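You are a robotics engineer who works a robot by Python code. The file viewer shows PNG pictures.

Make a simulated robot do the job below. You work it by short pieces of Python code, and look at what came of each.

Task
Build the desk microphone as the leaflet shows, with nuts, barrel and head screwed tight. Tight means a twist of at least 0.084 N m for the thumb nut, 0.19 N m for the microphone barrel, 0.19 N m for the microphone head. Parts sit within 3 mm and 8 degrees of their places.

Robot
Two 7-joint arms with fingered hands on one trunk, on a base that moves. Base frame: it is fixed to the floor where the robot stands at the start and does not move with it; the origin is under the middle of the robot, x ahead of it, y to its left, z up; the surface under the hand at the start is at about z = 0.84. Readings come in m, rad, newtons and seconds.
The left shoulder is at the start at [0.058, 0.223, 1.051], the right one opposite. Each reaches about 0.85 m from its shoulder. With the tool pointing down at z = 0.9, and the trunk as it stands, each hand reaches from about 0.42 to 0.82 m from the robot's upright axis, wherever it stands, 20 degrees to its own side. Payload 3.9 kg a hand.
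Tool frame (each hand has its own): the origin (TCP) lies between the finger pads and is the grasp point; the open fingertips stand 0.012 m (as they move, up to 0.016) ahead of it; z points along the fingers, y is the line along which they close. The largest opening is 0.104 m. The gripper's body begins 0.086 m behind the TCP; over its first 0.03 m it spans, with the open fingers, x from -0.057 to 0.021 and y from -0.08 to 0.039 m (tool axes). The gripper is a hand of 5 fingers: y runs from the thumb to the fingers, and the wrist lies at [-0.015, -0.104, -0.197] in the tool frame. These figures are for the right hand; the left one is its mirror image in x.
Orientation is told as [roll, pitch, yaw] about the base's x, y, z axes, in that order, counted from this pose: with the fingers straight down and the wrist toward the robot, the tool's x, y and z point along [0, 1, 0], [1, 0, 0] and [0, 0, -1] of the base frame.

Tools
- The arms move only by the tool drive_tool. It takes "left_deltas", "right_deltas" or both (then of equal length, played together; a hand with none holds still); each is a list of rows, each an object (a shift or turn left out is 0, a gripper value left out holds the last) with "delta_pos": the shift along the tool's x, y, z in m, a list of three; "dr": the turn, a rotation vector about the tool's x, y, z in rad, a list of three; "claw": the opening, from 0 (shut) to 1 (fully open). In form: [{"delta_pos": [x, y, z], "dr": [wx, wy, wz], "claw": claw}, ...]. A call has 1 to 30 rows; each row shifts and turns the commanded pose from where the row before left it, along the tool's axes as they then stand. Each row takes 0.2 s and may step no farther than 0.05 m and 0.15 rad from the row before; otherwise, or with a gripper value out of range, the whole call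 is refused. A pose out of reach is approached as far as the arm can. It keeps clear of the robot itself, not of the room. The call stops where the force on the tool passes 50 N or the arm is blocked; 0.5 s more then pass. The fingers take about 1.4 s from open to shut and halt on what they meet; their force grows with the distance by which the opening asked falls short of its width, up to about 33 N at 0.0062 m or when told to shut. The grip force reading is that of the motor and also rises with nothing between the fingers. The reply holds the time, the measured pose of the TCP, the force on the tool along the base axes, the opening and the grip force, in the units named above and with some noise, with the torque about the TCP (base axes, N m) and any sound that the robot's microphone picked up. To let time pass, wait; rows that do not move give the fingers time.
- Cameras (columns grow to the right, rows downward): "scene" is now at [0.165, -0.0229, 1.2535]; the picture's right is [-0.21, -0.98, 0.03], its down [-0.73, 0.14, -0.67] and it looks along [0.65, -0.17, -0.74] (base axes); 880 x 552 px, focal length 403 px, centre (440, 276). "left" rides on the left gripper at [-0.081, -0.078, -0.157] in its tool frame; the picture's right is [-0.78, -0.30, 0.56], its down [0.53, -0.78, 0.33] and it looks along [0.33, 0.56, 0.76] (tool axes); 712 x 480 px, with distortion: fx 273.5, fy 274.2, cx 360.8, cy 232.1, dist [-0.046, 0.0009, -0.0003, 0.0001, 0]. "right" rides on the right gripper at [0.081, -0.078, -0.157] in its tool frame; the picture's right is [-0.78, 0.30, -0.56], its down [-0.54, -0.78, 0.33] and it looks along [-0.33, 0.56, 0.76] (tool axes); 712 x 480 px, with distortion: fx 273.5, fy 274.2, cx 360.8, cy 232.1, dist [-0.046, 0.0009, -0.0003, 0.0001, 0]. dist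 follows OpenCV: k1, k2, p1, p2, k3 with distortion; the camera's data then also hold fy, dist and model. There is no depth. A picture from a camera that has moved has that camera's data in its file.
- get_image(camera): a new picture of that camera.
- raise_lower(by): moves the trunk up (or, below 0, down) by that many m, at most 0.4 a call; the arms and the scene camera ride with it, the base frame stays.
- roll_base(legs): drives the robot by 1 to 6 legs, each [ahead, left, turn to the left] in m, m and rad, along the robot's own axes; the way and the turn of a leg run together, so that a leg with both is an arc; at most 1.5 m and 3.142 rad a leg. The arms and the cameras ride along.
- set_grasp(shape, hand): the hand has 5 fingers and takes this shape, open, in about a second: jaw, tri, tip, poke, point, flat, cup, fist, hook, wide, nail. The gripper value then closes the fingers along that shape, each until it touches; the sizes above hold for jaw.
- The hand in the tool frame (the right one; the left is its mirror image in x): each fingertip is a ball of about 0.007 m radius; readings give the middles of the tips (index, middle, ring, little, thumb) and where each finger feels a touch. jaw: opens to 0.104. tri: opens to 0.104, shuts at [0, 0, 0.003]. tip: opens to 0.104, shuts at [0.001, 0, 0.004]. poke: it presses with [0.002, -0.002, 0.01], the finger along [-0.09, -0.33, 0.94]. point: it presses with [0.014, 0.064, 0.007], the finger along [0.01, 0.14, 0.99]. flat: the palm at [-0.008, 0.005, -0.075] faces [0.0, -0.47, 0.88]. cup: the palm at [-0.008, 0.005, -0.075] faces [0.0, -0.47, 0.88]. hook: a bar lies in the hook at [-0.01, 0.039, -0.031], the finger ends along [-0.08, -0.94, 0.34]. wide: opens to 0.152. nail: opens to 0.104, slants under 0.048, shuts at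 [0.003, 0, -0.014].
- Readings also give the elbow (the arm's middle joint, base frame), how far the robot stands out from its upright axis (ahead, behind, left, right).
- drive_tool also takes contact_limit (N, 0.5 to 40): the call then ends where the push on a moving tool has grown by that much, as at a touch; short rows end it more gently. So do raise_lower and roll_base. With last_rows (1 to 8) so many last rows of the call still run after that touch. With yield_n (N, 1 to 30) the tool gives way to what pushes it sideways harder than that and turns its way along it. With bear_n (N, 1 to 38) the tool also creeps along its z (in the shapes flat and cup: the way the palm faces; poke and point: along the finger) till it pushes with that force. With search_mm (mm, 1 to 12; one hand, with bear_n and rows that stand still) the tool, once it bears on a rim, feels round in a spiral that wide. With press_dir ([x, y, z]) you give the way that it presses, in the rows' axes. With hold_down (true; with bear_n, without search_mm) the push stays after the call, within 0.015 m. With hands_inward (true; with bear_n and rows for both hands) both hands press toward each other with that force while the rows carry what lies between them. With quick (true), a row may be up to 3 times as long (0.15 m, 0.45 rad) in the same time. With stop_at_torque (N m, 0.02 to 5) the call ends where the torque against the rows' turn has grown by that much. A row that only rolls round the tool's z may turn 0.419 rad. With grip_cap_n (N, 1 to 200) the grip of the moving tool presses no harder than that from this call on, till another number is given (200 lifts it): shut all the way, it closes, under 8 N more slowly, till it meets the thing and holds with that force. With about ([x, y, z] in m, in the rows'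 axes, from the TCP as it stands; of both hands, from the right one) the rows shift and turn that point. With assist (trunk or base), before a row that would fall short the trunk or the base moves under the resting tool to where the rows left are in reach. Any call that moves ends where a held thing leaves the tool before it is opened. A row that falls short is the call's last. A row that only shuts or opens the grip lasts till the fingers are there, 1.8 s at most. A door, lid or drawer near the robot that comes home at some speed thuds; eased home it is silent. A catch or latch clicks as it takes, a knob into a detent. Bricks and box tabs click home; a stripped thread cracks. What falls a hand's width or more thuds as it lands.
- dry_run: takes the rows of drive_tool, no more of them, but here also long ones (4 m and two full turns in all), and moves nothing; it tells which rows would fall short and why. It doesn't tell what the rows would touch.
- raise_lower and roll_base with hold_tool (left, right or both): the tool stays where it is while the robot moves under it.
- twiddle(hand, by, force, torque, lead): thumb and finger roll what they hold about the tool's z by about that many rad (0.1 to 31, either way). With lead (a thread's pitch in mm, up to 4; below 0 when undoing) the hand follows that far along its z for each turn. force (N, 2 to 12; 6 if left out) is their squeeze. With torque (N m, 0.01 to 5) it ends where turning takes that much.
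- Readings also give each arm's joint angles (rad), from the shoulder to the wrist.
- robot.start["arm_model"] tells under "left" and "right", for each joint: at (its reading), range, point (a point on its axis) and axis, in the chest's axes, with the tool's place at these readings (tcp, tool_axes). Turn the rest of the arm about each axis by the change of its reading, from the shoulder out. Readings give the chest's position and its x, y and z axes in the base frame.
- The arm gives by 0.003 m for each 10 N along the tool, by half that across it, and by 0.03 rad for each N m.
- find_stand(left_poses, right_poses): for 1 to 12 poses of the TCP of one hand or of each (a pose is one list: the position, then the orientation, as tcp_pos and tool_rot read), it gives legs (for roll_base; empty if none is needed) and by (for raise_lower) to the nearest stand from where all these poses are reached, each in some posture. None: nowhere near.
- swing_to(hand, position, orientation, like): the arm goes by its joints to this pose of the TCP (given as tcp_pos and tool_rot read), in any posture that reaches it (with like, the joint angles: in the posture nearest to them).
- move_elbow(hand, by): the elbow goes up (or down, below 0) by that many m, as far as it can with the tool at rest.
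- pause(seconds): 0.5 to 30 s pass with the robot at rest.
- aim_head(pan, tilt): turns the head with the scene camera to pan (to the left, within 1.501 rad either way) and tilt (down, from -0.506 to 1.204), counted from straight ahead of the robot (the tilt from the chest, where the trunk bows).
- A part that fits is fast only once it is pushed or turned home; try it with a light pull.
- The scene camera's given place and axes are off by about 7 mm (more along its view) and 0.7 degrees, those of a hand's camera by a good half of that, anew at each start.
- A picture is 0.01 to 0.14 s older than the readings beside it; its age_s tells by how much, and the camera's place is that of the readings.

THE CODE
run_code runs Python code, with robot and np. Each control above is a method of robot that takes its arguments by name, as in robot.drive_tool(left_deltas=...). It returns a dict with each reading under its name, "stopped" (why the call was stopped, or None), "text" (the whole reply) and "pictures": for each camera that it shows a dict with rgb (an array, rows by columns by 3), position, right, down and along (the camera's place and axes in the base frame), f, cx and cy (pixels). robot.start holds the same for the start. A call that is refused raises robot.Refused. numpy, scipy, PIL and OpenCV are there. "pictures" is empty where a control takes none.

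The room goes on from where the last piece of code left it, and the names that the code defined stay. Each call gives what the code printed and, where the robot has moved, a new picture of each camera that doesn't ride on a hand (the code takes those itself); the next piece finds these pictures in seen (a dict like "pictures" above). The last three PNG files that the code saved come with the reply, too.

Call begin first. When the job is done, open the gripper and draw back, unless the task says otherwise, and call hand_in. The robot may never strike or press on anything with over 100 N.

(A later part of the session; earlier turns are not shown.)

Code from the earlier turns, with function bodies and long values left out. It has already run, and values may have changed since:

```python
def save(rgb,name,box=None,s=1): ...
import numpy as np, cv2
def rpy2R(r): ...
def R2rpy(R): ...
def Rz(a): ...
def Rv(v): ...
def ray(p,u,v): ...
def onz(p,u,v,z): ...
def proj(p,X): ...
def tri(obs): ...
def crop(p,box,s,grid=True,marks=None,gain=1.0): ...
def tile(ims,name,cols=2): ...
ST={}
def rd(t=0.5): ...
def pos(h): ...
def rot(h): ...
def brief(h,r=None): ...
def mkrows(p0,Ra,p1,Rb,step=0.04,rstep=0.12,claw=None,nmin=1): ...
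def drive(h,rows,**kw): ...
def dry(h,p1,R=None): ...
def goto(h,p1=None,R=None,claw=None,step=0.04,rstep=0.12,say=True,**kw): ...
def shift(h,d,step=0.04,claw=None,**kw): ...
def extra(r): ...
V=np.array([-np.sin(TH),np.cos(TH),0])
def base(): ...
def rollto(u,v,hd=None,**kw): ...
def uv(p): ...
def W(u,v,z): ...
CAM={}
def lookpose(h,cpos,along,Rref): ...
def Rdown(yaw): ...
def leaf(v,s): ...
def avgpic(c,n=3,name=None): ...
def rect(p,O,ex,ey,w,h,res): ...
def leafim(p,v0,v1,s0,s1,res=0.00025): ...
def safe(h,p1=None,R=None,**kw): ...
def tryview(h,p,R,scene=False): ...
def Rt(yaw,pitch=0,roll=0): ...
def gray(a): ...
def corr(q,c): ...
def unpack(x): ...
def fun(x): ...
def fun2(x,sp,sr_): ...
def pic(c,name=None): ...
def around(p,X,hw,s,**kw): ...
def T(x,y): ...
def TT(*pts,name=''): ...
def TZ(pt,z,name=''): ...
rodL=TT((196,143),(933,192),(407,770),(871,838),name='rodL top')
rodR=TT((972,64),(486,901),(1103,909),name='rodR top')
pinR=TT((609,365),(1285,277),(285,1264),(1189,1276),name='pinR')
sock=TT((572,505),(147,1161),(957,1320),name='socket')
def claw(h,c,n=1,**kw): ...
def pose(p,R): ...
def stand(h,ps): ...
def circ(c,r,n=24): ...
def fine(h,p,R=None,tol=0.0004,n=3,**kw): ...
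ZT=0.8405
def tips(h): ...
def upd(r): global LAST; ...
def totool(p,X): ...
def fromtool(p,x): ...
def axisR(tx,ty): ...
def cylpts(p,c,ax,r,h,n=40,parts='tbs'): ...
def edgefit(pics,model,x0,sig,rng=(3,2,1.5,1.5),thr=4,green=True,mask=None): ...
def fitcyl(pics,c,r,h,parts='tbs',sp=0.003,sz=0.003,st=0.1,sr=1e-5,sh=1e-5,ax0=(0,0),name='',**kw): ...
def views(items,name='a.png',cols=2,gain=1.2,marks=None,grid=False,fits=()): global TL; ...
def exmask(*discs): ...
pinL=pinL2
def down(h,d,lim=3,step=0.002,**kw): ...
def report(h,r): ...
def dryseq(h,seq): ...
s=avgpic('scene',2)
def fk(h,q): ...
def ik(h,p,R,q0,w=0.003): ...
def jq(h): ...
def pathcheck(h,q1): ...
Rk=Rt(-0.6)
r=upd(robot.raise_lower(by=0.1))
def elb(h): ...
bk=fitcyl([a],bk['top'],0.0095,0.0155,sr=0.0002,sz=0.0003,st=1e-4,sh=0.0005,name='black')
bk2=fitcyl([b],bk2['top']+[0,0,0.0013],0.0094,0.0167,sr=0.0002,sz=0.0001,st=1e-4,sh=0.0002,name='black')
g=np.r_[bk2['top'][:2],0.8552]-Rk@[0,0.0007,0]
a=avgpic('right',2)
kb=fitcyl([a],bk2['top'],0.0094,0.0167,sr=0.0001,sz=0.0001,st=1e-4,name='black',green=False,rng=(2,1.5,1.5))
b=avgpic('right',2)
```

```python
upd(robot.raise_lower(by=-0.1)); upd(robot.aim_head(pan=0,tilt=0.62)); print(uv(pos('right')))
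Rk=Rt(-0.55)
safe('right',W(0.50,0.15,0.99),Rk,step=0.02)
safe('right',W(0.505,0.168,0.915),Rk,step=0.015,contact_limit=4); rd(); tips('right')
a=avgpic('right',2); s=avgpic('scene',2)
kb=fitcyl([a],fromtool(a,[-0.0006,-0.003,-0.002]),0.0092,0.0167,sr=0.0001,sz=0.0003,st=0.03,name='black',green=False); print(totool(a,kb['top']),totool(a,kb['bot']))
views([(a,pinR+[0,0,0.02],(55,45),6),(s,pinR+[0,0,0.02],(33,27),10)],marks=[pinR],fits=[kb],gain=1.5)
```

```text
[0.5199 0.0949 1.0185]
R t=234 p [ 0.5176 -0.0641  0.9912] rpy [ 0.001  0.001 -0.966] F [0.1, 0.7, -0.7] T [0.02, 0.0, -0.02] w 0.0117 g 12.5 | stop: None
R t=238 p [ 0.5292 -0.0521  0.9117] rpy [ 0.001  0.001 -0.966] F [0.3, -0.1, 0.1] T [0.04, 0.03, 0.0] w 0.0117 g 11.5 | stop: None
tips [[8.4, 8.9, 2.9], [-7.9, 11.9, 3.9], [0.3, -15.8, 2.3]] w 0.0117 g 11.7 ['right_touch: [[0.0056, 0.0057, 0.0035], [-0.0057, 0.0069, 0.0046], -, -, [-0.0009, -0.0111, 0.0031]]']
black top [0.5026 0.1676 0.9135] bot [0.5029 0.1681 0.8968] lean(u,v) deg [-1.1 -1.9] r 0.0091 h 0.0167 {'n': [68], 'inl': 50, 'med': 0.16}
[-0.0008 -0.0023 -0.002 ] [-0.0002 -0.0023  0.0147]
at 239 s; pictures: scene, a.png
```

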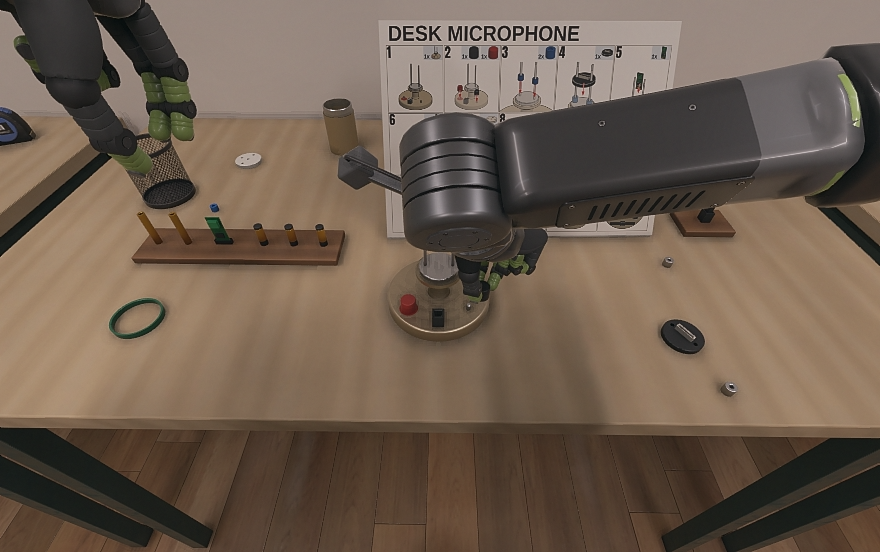

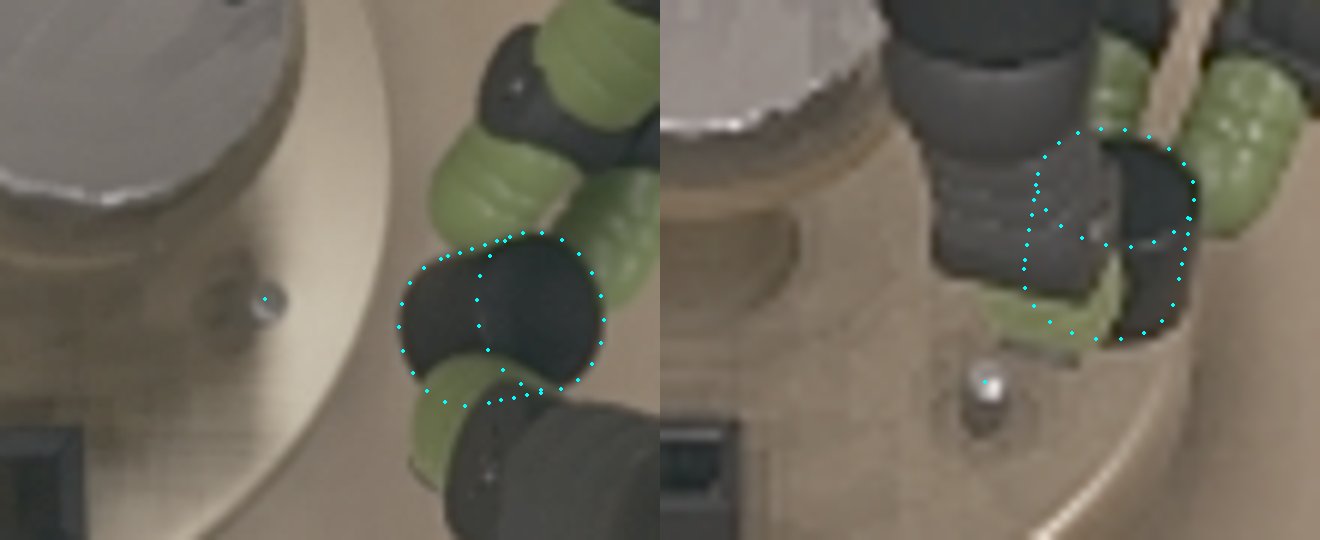

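```python
pinR=TT((267,301),(987,381),name='pinR'); offb=totool(a,kb['bot'])
tgt=np.r_[pinR[:2],0.8675+0.003]-Rk@offb
goto('right',tgt+[0,0,0.012],Rk,step=0.008,contact_limit=4)
fine('right',tgt,Rk,step=0.005,contact_limit=4,tol=0.0006)
down('right',0.013,4); print(uv(pos('right')+rot('right')@offb))
r=drive('right',[{}]*3,bear_n=8,search_mm=3); report('right',r); print(uv(pos('right')+rot('right')@offb))
```

```text
pinR [0.5122 0.1795 0.8671] [0.0001, 0.0001]
R t=241 p [ 0.5422 -0.0446  0.8995] rpy [ 0.001  0.001 -0.966] F [0.5, 0.8, -0.3] T [0.02, 0.0, 0.01] w 0.0104 g 11.8 | stop: None
R t=244 p [ 0.5412 -0.0446  0.8842] rpy [-0.002  0.006 -0.966] F [1.0, -0.5, 1.1] T [0.0, 0.0, 0.01] w 0.0112 g 12.4 | stop: None
down: [0.5125 0.1805 0.8822] F [ 1.   1.4 -0.6] w 0.0112 stop: stopped in row 4 (right hand): the force on the tool changed by as much as was asked; the commanded pose now lies on the row's line, as far along as the tool got ["stopped in row 4 (right hand): the force on the tool changed by as much as was asked; the commanded pose now lies on the row's line, as far along as the tool got"]
[0.5103 0.1815 0.8676]
stopped in row 3 (right hand): it sank and bears again, or is held from two sides; the commanded pose is now the measured one ['heard: snap']
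at [0.5135 0.1804 0.8765] rpy [ 0.001 -0.003 -0.97 ] F [-0.2  1.3  2.8] w 0.011 g 12.1
[0.5115 0.1814 0.8618]
at 249 s; pictures: scene
```

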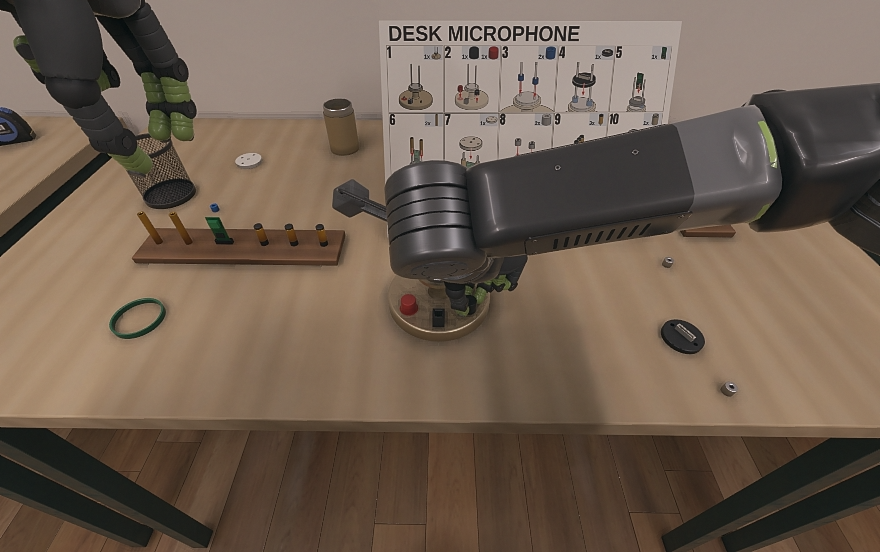

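```python
r=drive('right',[{}]*6,bear_n=10); report('right',r)
claw('right',0.3)
shift('right',[0,0,0.03]-0.003*V,step=0.005,contact_limit=4); print(ST['stopped'])
safe('right',W(0.48,0.12,0.95),step=0.02); rd()
a=avgpic('right',2); safe('right',W(0.48,0.05,0.96),Rt(0.3),step=0.02); rd(); b=avgpic('right',2); s=avgpic('scene',2)
k1=fitcyl([a,b,s],np.r_[pinL[:2],0.8763],0.0092,0.0167,parts='ts',sr=0.0003,st=0.03,name='red')
k2=fitcyl([a,b,s],np.r_[pinR[:2],0.8763],0.0092,0.0167,parts='tbs',sr=0.0003,st=0.03,name='black')
views([(b,sock,(60,45),5.5),(s,sock,(50,37),6.6)],fits=[k1,k2],gain=1.4)
```

```text
None []
at [0.5133 0.1802 0.8751] rpy [ 0.003 -0.005 -0.97 ] F [-1.1  0.2  9.7] w 0.0109 g 11.9
None
R t=257 p [ 0.489  -0.086   0.9488] rpy [ 0.001 -0.005 -0.97 ] F [-0.4, 1.4, -0.3] T [-0.04, 0.03, -0.02] w 0.0312 g 0.0 | stop: None
R t=260 p [ 0.4575 -0.1488  0.959 ] rpy [ 0.003  0.003 -0.123] F [0.0, 0.0, 1.0] T [-0.01, 0.0, -0.01] w 0.0312 g 0.1 | stop: None
red top [0.5122 0.2551 0.8772] bot [0.5128 0.2567 0.8606] lean(u,v) deg [-2.2 -5.6] r 0.0091 h 0.0167 {'n': [62, 54, 58], 'inl': 97, 'med': 0.35}
black top [0.5116 0.1792 0.8766] bot [0.512  0.1793 0.8599] lean(u,v) deg [-1.6 -0.4] r 0.0094 h 0.0167 {'n': [80, 82, 81], 'inl': 149, 'med': 0.3}
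at 261 s; pictures: scene, a.png
```

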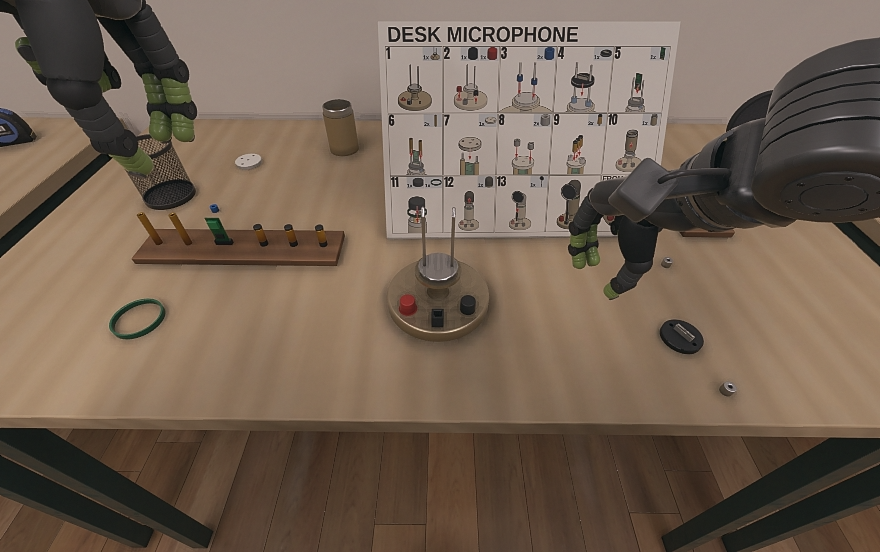

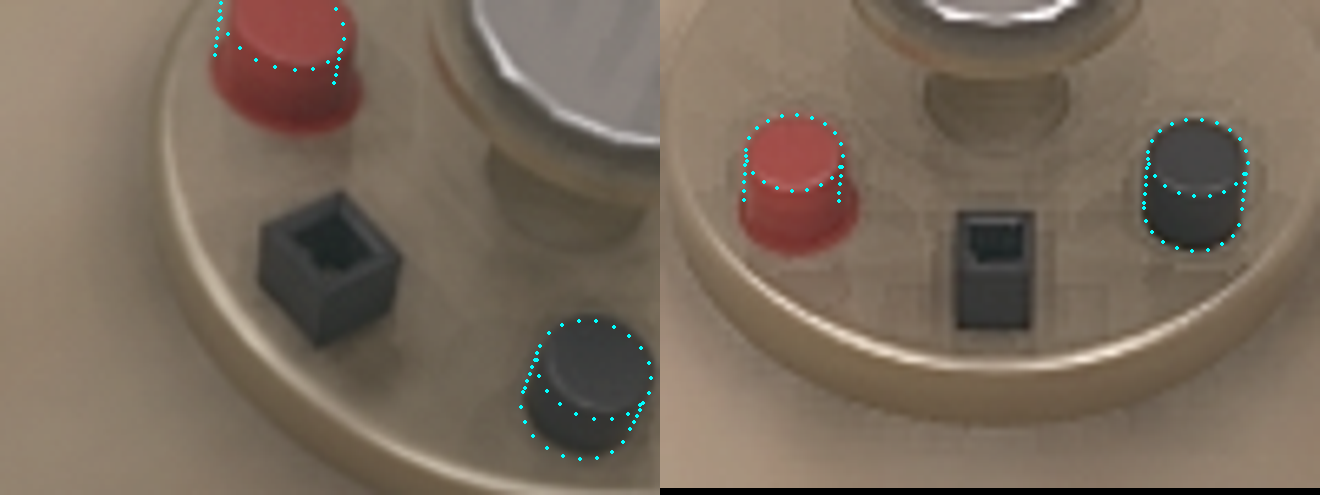

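```python
safe('right',W(0.42,-0.05,1.13),Rt(0))
upd(robot.set_grasp(shape='tip',hand='left')); claw('left',0.24)
rollto(0.02,0.38); rollto(0.08,0.38)
upd(robot.aim_head(pan=0.3,tilt=0.62))
s=avgpic('scene',2,'rk_s')
safe('left',W(0.66,0.62,1.02),Rt(-0.3)); rd(); a=avgpic('left',2,'rk_a')
safe('left',W(0.735,0.60,0.98),Rt(-1.0)); rd(); b=avgpic('left',2,'rk_b'); elb('left')
c=W(0.68,0.52,0.87)
views([(s,c+0.02*V,(140,60),5),(a,c,(140,75),5)],cols=1)
```

```text
R t=262 p [ 0.3633 -0.2172  1.1309] rpy [ 0.001 -0.003 -0.411] F [-0.3, -0.1, -0.4] T [-0.02, 0.0, 0.0] w 0.0312 g 0.1 | stop: None
base uv [ 0.0152  0.385  -0.416 ] None []
base uv [ 0.0869  0.3795 -0.414 ] None []
L t=272 p [0.8562 0.2973 1.019 ] rpy [ 0.003  0.003 -0.712] F [0.1, 0.9, -0.1] T [0.03, 0.02, -0.02] w 0.0239 g 0.0 | stop: None
L t=274 p [0.9125 0.2489 0.9832] rpy [ 0.001 -0.005 -1.425] F [0.5, -0.3, 0.4] T [0.01, -0.01, -0.02] w 0.0239 g 0.1 | stop: None
  off by 0.0044 m 0.009 rad
elbow [0.4226 0.7766 1.0529] [ 1.747  0.618 -1.042  1.047  1.656 -1.478 -0.572]
at 275 s; pictures: scene, a.png
```

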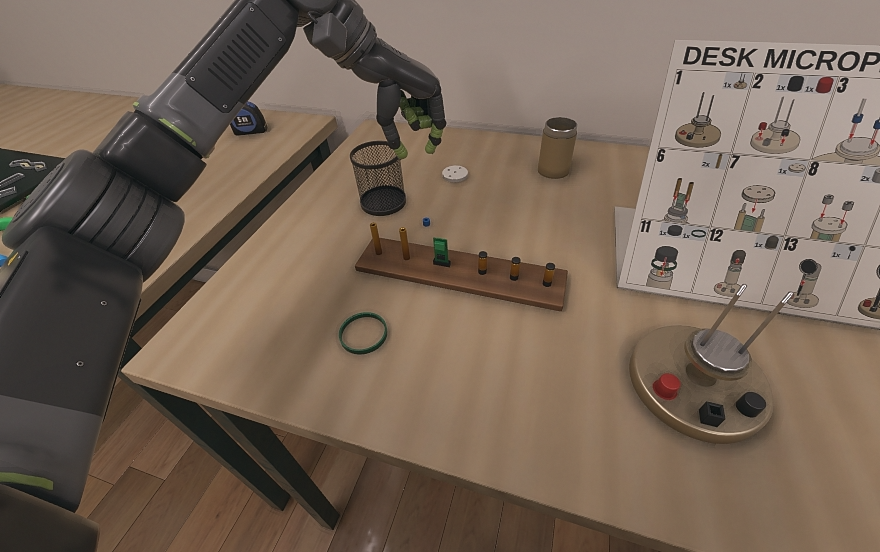

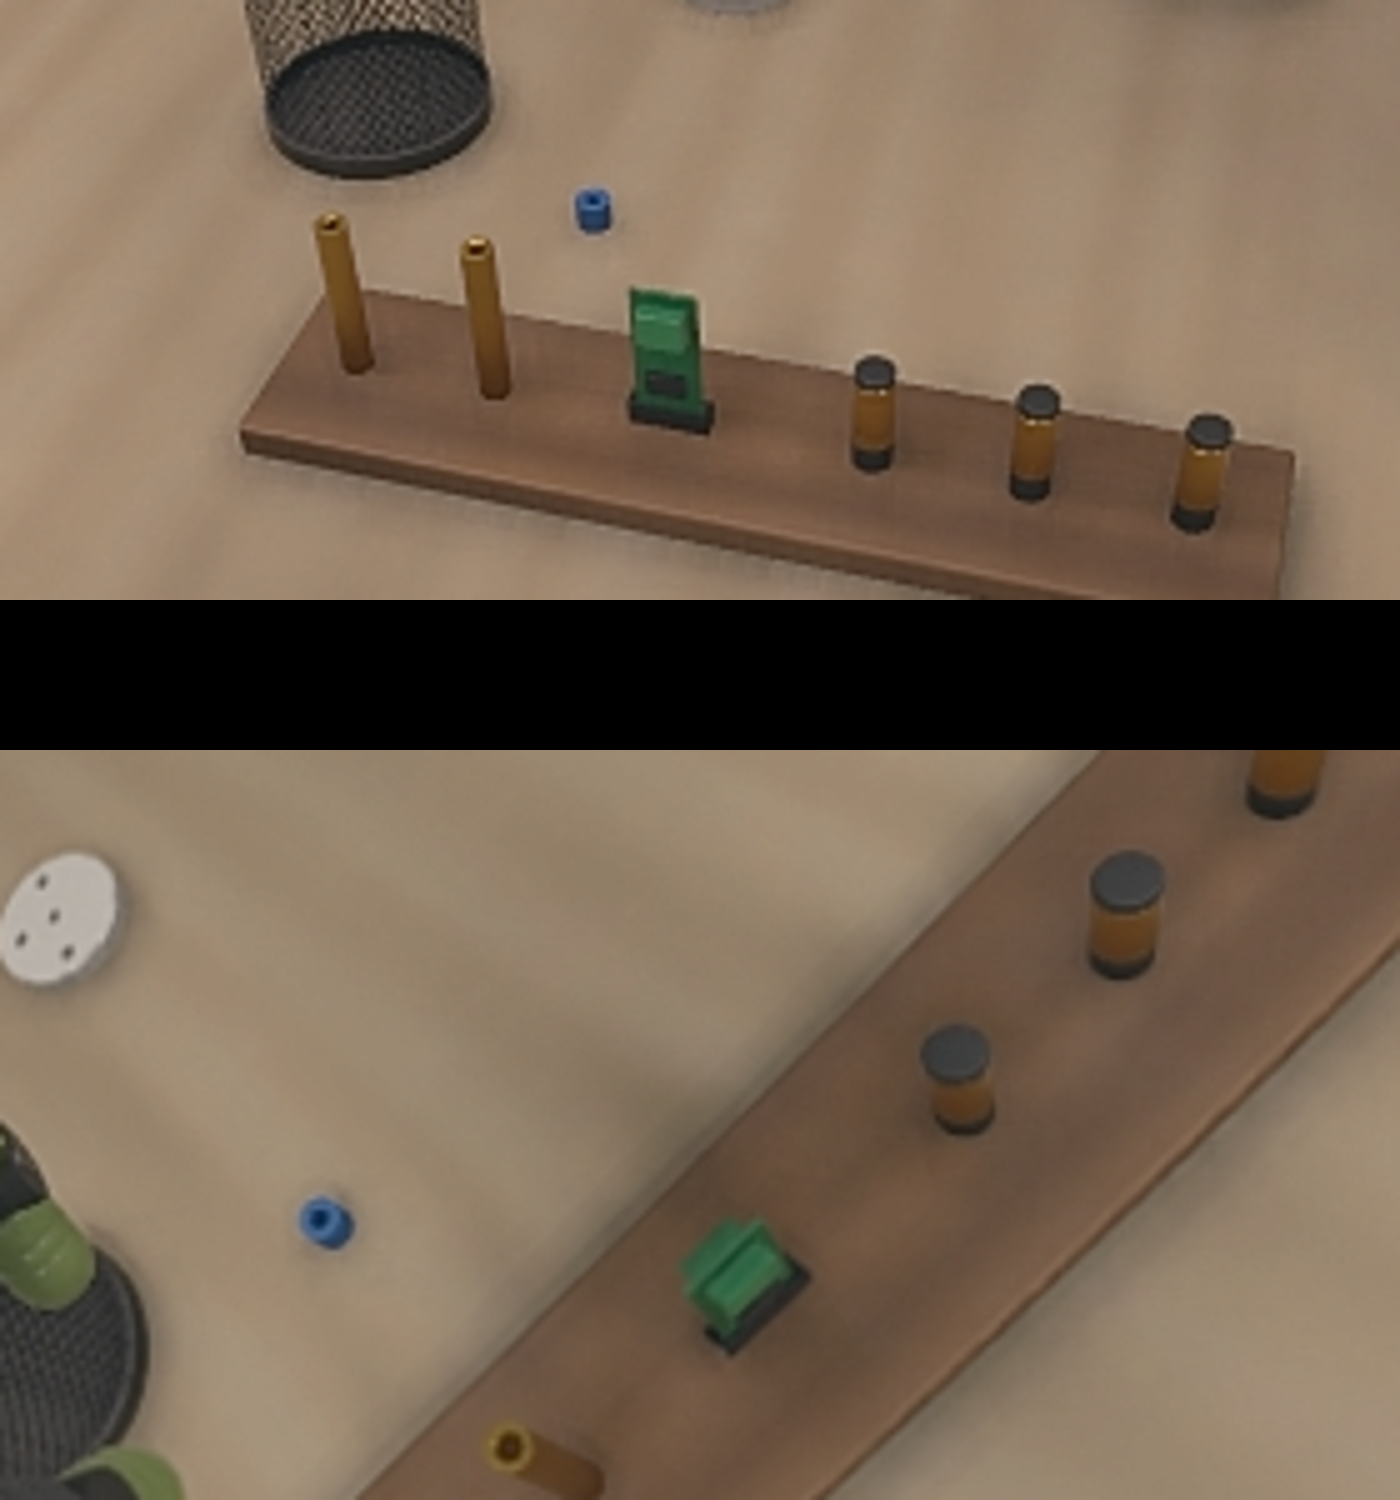

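```python
bl=TT((593,199),(321,1219),name='blue top')
t2=TT((476,247),(509,1447),name='tube2 top'); t2b=TT((495,387),(583,1480),name='tube2 bot')
t1=TZ((330,223),t2[2],'tube1 top')
c1=TT((875,371),(956,1053),name='cap1 top'); c2=TT((1038,400),(1128,881),name='cap2 top'); c3=TZ((1209,430),c1[2],'cap3')
pl=TT((631,289),(692,1282),name='pcb top left'); pr=TT((697,297),(760,1223),name='pcb top right')
TZ((378,100),ZT+0.003,'basket')
blf=fitcyl([a,b,s],bl,0.0055,0.0095,sr=0.001,sh=0.002,st=1e-4,name='blue')
tb=fitcyl([a,b,s],t2,0.0045,0.056,sr=0.001,sh=0.003,st=0.03,name='tube2')
cp=fitcyl([a,b,s],c1,0.006,0.032,sr=0.001,sh=0.003,st=0.03,name='cap1')
views([(b,bl,(60,45),5.5),(b,pl,(60,45),5.5)],fits=[blf,tb,cp])
```

```text
blue top [0.7469 0.5972 0.8484] [0.0001, 0.0001]
tube2 top [0.6488 0.5954 0.9053] [0.0001, 0.0001]
tube2 bot [0.649  0.5955 0.8518] [0.0005, 0.0005]
tube1 top [0.6492 0.6403 0.9053]
cap1 top [0.6476 0.4805 0.8846] [0.0003, 0.0003]
cap2 top [0.6469 0.4357 0.8846] [0.0004, 0.0004]
cap3 [0.6458 0.391  0.8846]
pcb top left [0.6473 0.5488 0.9008] [0.001, 0.001]
pcb top right [0.6466 0.531  0.9015] [0.0004, 0.0004]
basket [0.7902 0.6935 0.8435]
blue top [0.7453 0.5968 0.8492] bot [0.7453 0.5968 0.8402] lean(u,v) deg [-0.  0.] r 0.0060 h 0.0090 {'n': [66, 72, 72], 'inl': 160, 'med': 0.16}
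tube2 top [0.648  0.595  0.9028] bot [0.6478 0.5952 0.8519] lean(u,v) deg [ 0.2 -0.2] r 0.0049 h 0.0509 {'n': [104, 85, 105], 'inl': 206, 'med': 0.19}
cap1 top [0.6465 0.4805 0.8857] bot [0.6464 0.4805 0.852 ] lean(u,v) deg [0.1 0. ] r 0.0059 h 0.0337 {'n': [98, 102, 101], 'inl': 181, 'med': 0.27}
at 275 s; pictures: a.png
```

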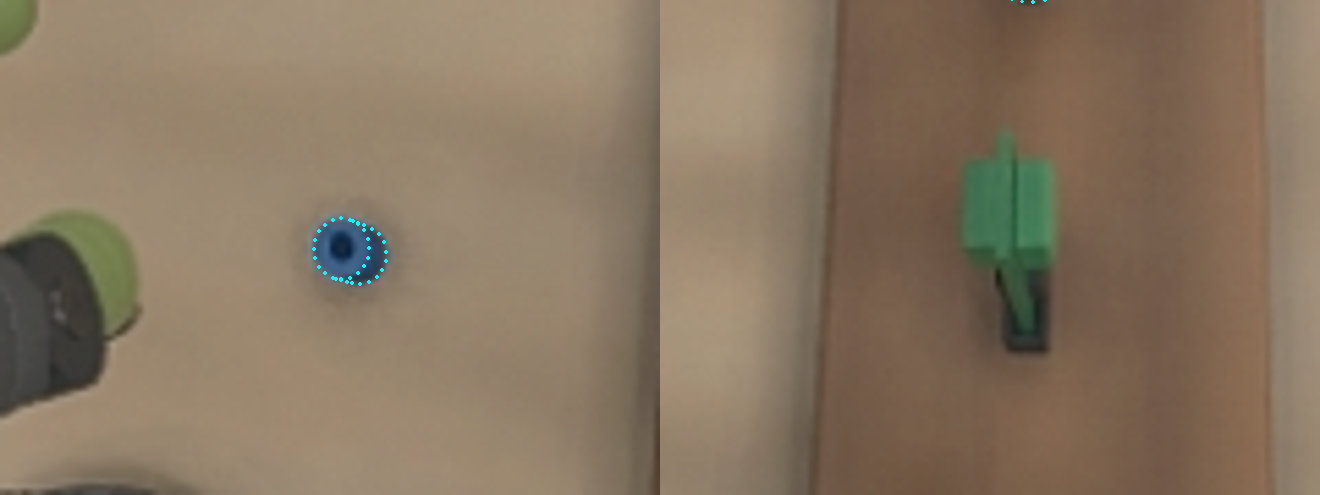

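```python
Rk=Rt(0.7)
print(dryseq('left',[(np.r_[blf['top'][:2],1.0],Rk),(np.r_[blf['top'][:2],0.85],Rk)]))
safe('left',np.r_[blf['top'][:2],0.99],Rk); elb('left')
safe('left',np.r_[blf['top'][:2],0.90],Rk,step=0.015,contact_limit=3); rd(); elb('left')
a=avgpic('left',2); s=avgpic('scene',2)
blf=fitcyl([a],blf['top'],0.006,0.009,sr=0.0003,sz=0.0002,sh=0.0007,st=1e-4,name='blue')
views([(a,blf['top'],(110,90),3),(s,blf['top']+[0,0,0.05],(82,67),4)],fits=[blf])
```

```text
every row is in reach
L t=279 p [0.9251 0.2447 0.9884] rpy [0.    0.003 0.283] F [0.0, 0.4, 0.1] T [-0.02, -0.01, -0.02] w 0.0239 g 0.1 | stop: None
elbow [0.4409 0.737  1.0889] [ 1.873  0.483 -1.321  1.265  0.929 -1.791  1.314]
L t=283 p [0.9222 0.2441 0.8997] rpy [0.    0.003 0.283] F [0.1, 0.0, 0.6] T [0.02, 0.05, 0.0] w 0.0239 g 0.0 | stop: None
elbow [0.4367 0.7456 1.0476] [ 1.724  0.531 -1.367  1.368  0.864 -1.696  1.426]
blue top [0.745  0.5967 0.8492] bot [0.745  0.5967 0.8397] lean(u,v) deg [-0.  0.] r 0.0059 h 0.0096 {'n': [70], 'inl': 68, 'med': 0.05}
at 283 s; pictures: scene, a.png
```

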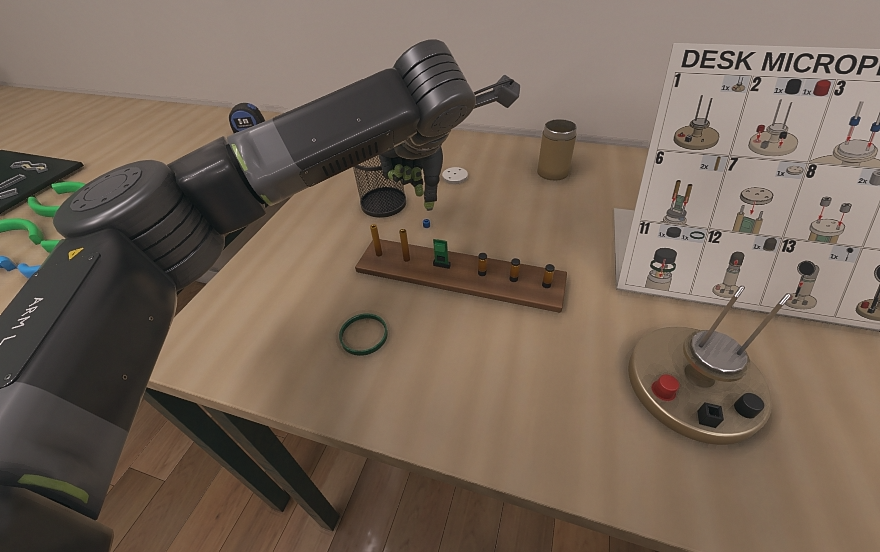

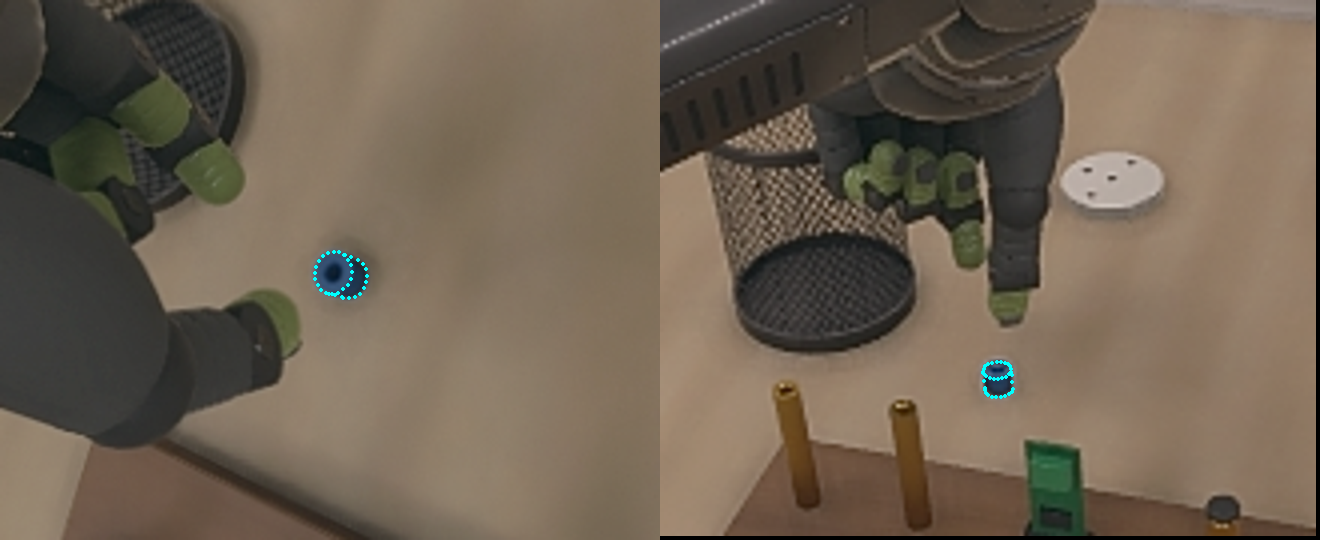

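```python
def down(h,d,lim=3,step=0.002,**kw):
    r=shift(h,[0,0,-d],step=step,contact_limit=lim,**kw); st=r['stopped']; rd(); 
    print('down:',uv(pos(h)),'F',uv(np.array(ST[h+'_mean force'])).round(1),'w',ST[h+'_grip_width'],'stop:',st and st[:60],[l for l in extra(r) if 'touch:' not in l and 'joints allow' not in l and l!=st]); return st
goto('left',np.r_[blf['top'][:2],0.858],Rk,step=0.008,contact_limit=3)
down('left',0.012,2.5); zt=pos('left')[2]-0.0112
b=avgpic('left',2)
f2=fitcyl([b],np.r_[blf['top'][:2],zt+0.0097],0.006,0.0097,sr=0.0002,sz=0.0001,sh=0.0005,st=1e-4,name='blue'); print(totool(b,f2['top'])); tips('left')
tp=np.array(ST['left_fingertips'])
views([(b,f2['top'],(45,40),7)],fits=[f2],marks=[fromtool(b,t) for t in tp],gain=1.4)
```

```text
L t=286 p [0.9234 0.2413 0.8586] rpy [ 0.    -0.004  0.283] F [1.1, 0.4, 0.1] T [0.02, 0.02, 0.0] w 0.0239 g 0.0 | stop: None
down: [0.7472 0.596  0.8529] F [-0.1  0.2  1. ] w 0.025 stop: stopped in row 6 (left hand): the force on the tool changed  []
blue top [0.7457 0.5949 0.8514] bot [0.7457 0.5949 0.8418] lean(u,v) deg [-0. -0.] r 0.0058 h 0.0096 {'n': [72], 'inl': 70, 'med': 0.08}
[ 0.0001 -0.0018  0.0015]
tips [[0.3, 19.7, 3.8], [8.8, -3.9, -47.1], [-0.3, -21.2, 2.9]] w 0.025 g 0.1 ['left_touch: [[-0.0032, 0.021, 0.0122], -, -, -, -]']
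at 288 s; pictures: scene, a.png
```

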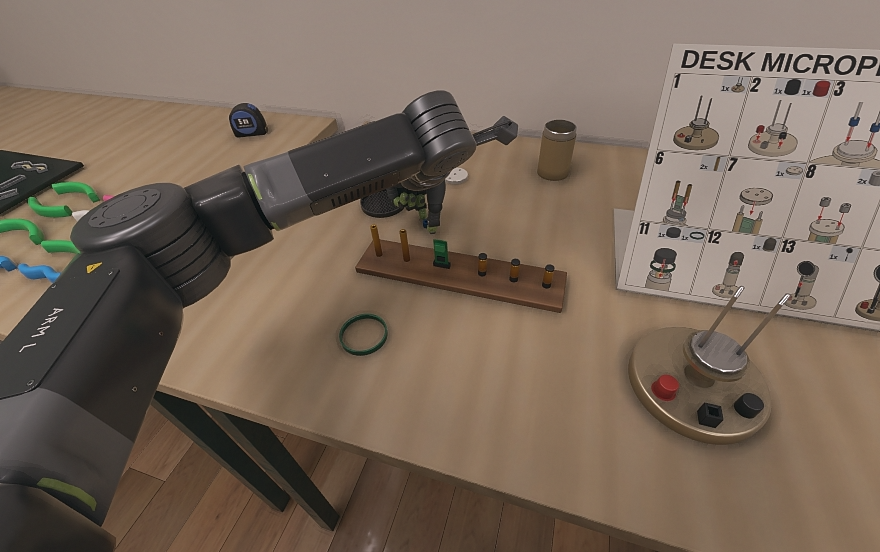

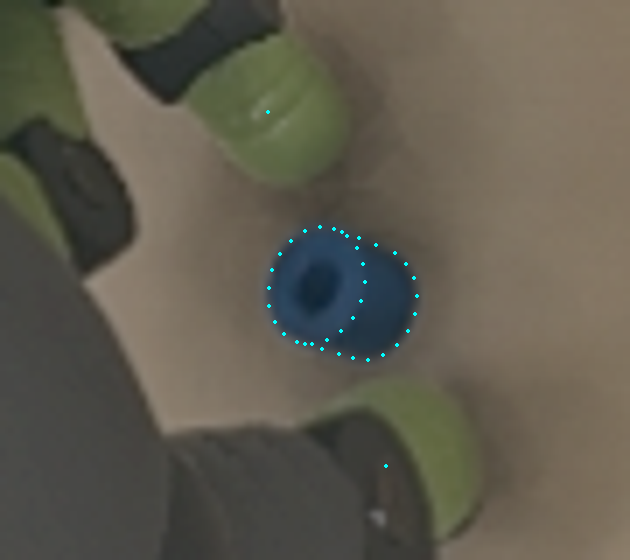

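```python
r=drive('left',[{'claw':0.0}],grip_cap_n=6,bear_n=2); report('left',r); tips('left')
a=avgpic('left',2)
shift('left',[0,0,0.024],step=0.006); print(ST['stopped']); rd(); tips('left'); b=avgpic('left',2); s=avgpic('scene',2)
views([(a,fromtool(a,[0,0,0.005]),(35,30),9),(b,fromtool(b,[0,0,0.005]),(35,30),9)],gain=1.5)
```

```text
None []
at [0.7461 0.5971 0.8525] rpy [ 0.    -0.004  0.283] F [-0.4 -0.2  0.8] w 0.0068 g 3.4
tips [[-0.6, 9.8, 3.6], [8.4, -3.6, -54.3], [0.1, -12.0, 3.2]] w 0.0068 g 3.4 ['left_touch: [[0.0001, 0.006, 0.0059], -, -, -, [0.0004, -0.0061, 0.0039]]']
None
tips [[-0.6, 9.8, 3.6], [8.4, -3.6, -54.3], [0.1, -12.0, 3.2]] w 0.0067 g 2.7 ['left_touch: [[0.0011, 0.0048, 0.0034], -, -, -, [0.002, -0.0056, 0.0029]]']
at 291 s; pictures: scene, a.png
```

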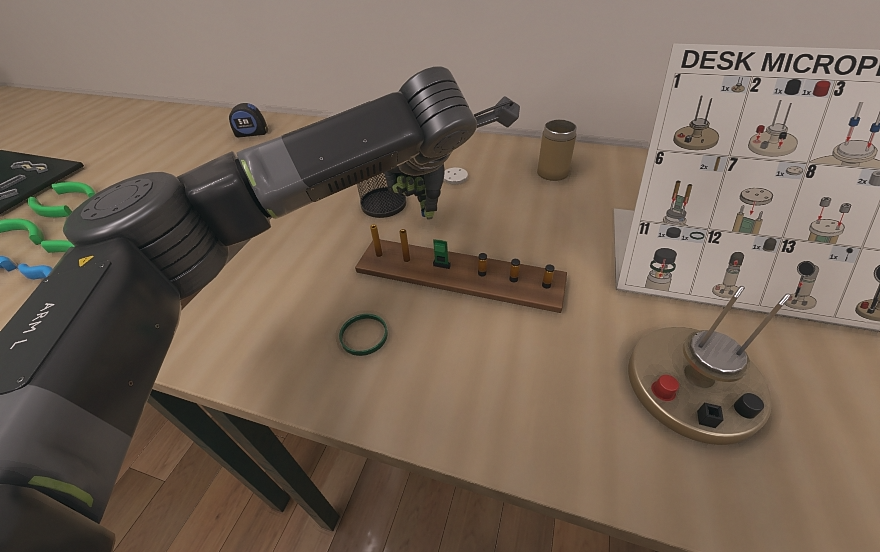

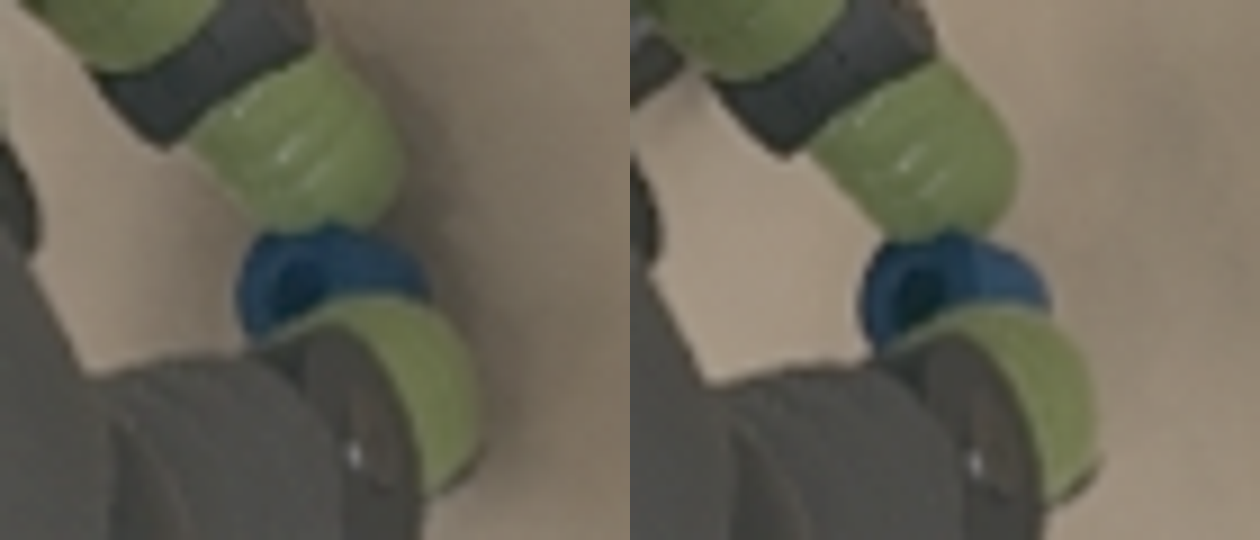

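```python
for i in range(3): rd(2); tips('left')
c=avgpic('left',2)
def bluemask(p,q,prof):
    bl=(prof[...,2]>prof[...,0]+12); return bl.sum(1)>=3
f3=fitcyl([c],fromtool(c,[0.0006,-0.0008,0.0024]),0.0058,0.0096,sr=0.0001,sz=0.0003,st=0.1,name='blue',green=True,mask=bluemask); print(totool(c,f3['top']),totool(c,f3['bot']))
views([(b,fromtool(b,[0,0,0.005]),(25,20),10),(c,fromtool(c,[0,0,0.005]),(25,20),10)],gain=1.6,fits=[f3])
```

```text
tips [[-0.6, 9.8, 3.6], [8.4, -3.6, -54.3], [0.1, -12.0, 3.2]] w 0.0067 g 3.5 ['left_touch: [[0.0018, 0.0048, 0.0039], -, -, -, [0.0007, -0.0057, 0.0026]]']
tips [[-0.6, 9.8, 3.6], [8.4, -3.6, -54.3], [0.1, -12.0, 3.2]] w 0.0067 g 3.6 ['left_touch: [[0.0003, 0.0047, 0.0041], -, -, -, [0.0011, -0.0054, 0.0035]]']
tips [[-0.6, 9.8, 3.6], [9.0, -4.1, -52.8], [-1.1, -12.4, 2.8]] w 0.006 g 3.0 ['left_touch: [[0.0014, 0.0049, 0.0038], -, -, -, [0.0013, -0.0066, 0.0029]]']
blue top [0.7445 0.5973 0.8722] bot [0.7445 0.5968 0.8626] lean(u,v) deg [-0.2  2.5] r 0.0060 h 0.0096 {'n': [25], 'inl': 25, 'med': 0.09}
[ 0.0021 -0.0014  0.0024] [ 0.0018 -0.0017  0.012 ]
at 297 s; pictures: scene, a.png
```

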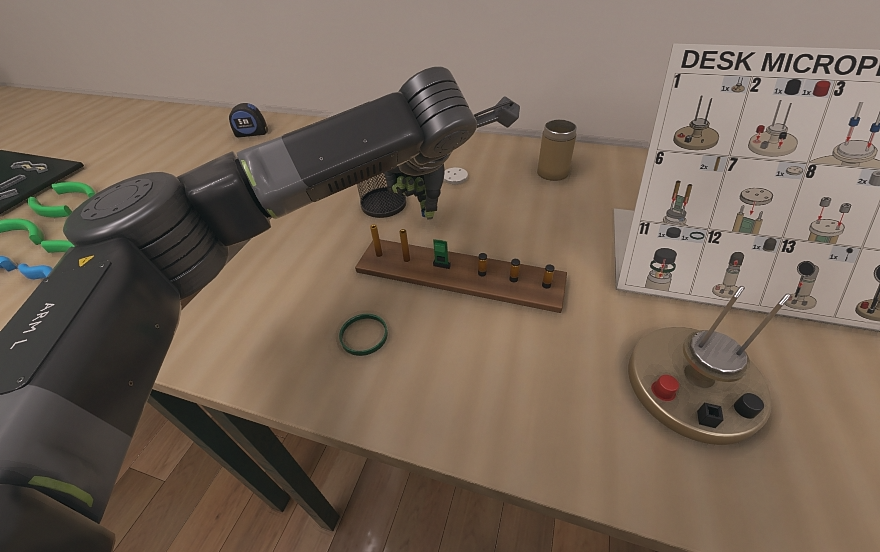

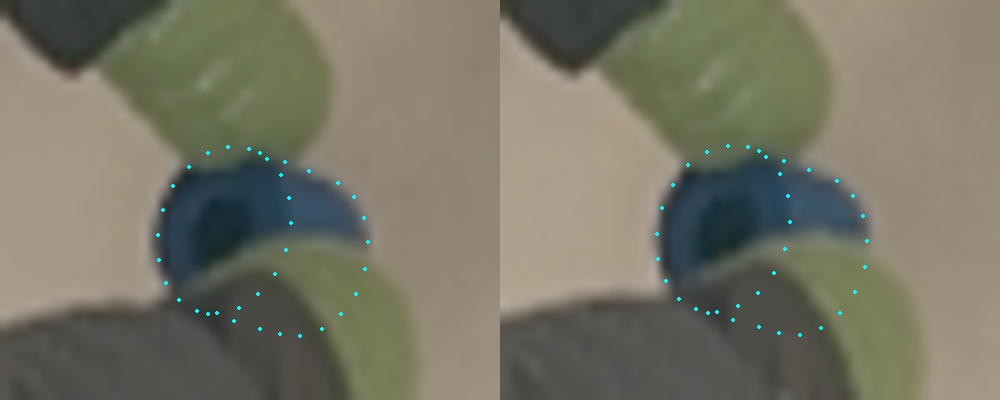

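```python
offs=totool(c,f3['bot'])
safe('left',np.r_[pos('left')[:2],1.04],step=0.015)
safe('left',W(0.61,0.52,1.05),Rt(0.2),step=0.02,rstep=0.06); tips('left')
upd(robot.set_grasp(shape='fist',hand='right'))
rollto(0.03,0.217); upd(robot.aim_head(pan=0,tilt=0.5)); tips('left')
OBS=(W(0.615,0.10,0.945),Rt(1.3,-0.35))
print(dryseq('right',[(W(0.55,0.0,1.05),OBS[1]),OBS]))
q,e=ik('right',*OBS,jq('right')); pts=fk('right',q)[2]; print(q,e,uv(pts[3]),uv(pts[5]), 'cam',uv(OBS[0]+OBS[1]@CAM['right']['t']))
```

```text
L t=301 p [0.9269 0.241  1.043 ] rpy [ 0.    -0.004  0.283] F [0.3, 0.1, 0.2] T [-0.01, 0.0, -0.03] w 0.006 g 3.0 | stop: None
L t=304 p [0.7678 0.2268 1.0498] rpy [ 0.006  0.002 -0.214] F [0.2, -0.5, 0.1] T [-0.01, 0.02, -0.01] w 0.0059 g 2.3 | stop: None
tips [[-0.6, 9.8, 3.6], [9.0, -4.1, -52.8], [-1.1, -12.4, 2.8]] w 0.0059 g 2.3 ['left_touch: [[0.0004, 0.0054, 0.0038], -, -, -, [0.0011, -0.0059, 0.0029]]', "left joints allow a turn about the tool's z of: [2.618, -1.92]"]
base uv [ 0.0309  0.217  -0.419 ] None ['left_touch: [[0.0007, 0.0051, 0.004], -, -, -, [0.0012, -0.0053, 0.0036]]']
tips [[-0.6, 9.8, 3.6], [9.0, -4.1, -52.8], [-1.1, -12.4, 2.8]] w 0.0059 g 2.9 ['left_touch: [[0.0008, 0.0051, 0.0041], -, -, -, [0.0014, -0.0064, 0.0026]]']
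every row is in reach
[ 1.374   0.6518 -0.8196  1.4111  1.8135 -1.2411 -0.7028] 1.0618490662769987e-05 [ 0.3405 -0.194   0.9716] [ 0.585  -0.0637  1.0945] cam [ 0.5042 -0.0015  1.0658]
at 308 s; pictures: scene
```

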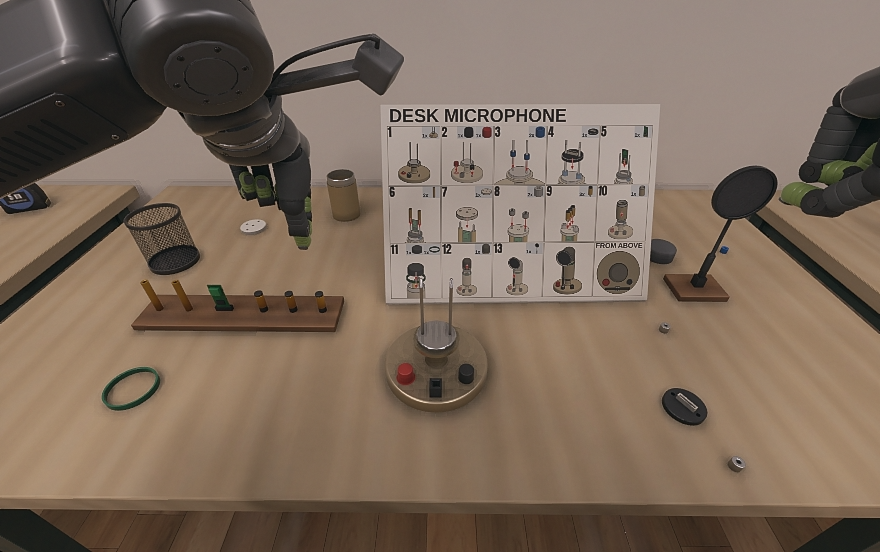

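```python
safe('right',W(0.55,0.0,1.05),OBS[1]); safe('right',*OBS,step=0.02); elb('right')
Rk=Rt(-0.25)
safe('left',np.r_[rodL[:2],1.04]-Rk@offs*[1,1,0],Rk,step=0.015,rstep=0.06)
fine('left',rodL+[0,0,0.012]-Rk@offs,Rk,step=0.008,tol=0.0008,contact_limit=3); tips('left')
def three(n=2): return avgpic('left',n),avgpic('right',n),avgpic('scene',n)
a,b,s=three()
c=rodL+[0,0,0.008]
views([(a,c,(24,30),9.7),(b,c,(24,30),9.7),(s,c,(24,30),9.7)],cols=3,marks=[rodL,rodR,fromtool(a,offs)],gain=1.4)
```

```text
R t=311 p [ 0.503  -0.2215  1.0497] rpy [ 0.001 -0.356  0.887] F [-0.2, -0.6, 0.4] T [0.03, 0.0, 0.05] w 0.0001 g 0.1 | stop: None
R t=313 p [ 0.6018 -0.163   0.9437] rpy [ 0.001 -0.347  0.879] F [0.4, -0.7, -0.4] T [-0.02, 0.0, 0.02] w 0.0001 g 0.0 | stop: None
  off by 0.0050 m 0.004 rad
elbow [ 0.3294 -0.2264  1.0551] [ 1.73   0.789 -1.436  1.422  2.238 -0.949 -0.855]
L t=316 p [ 0.5915 -0.0094  1.0397] rpy [ 0.004 -0.002 -0.671] F [-0.4, 0.2, 0.3] T [0.04, -0.01, -0.01] w 0.0059 g 3.0 | stop: None
L t=320 p [ 0.5904 -0.0108  1.0183] rpy [ 0.007 -0.001 -0.671] F [0.5, -1.0, 0.7] T [-0.01, -0.01, 0.01] w 0.0059 g 3.1 | stop: None
tips [[-0.6, 9.8, 3.6], [9.0, -4.1, -52.8], [-1.1, -12.4, 2.8]] w 0.0059 g 3.1 ['left_touch: [[0.0014, 0.0054, 0.004], -, -, -, [0.0009, -0.0063, 0.0036]]']
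at 320 s; pictures: scene, a.png
```

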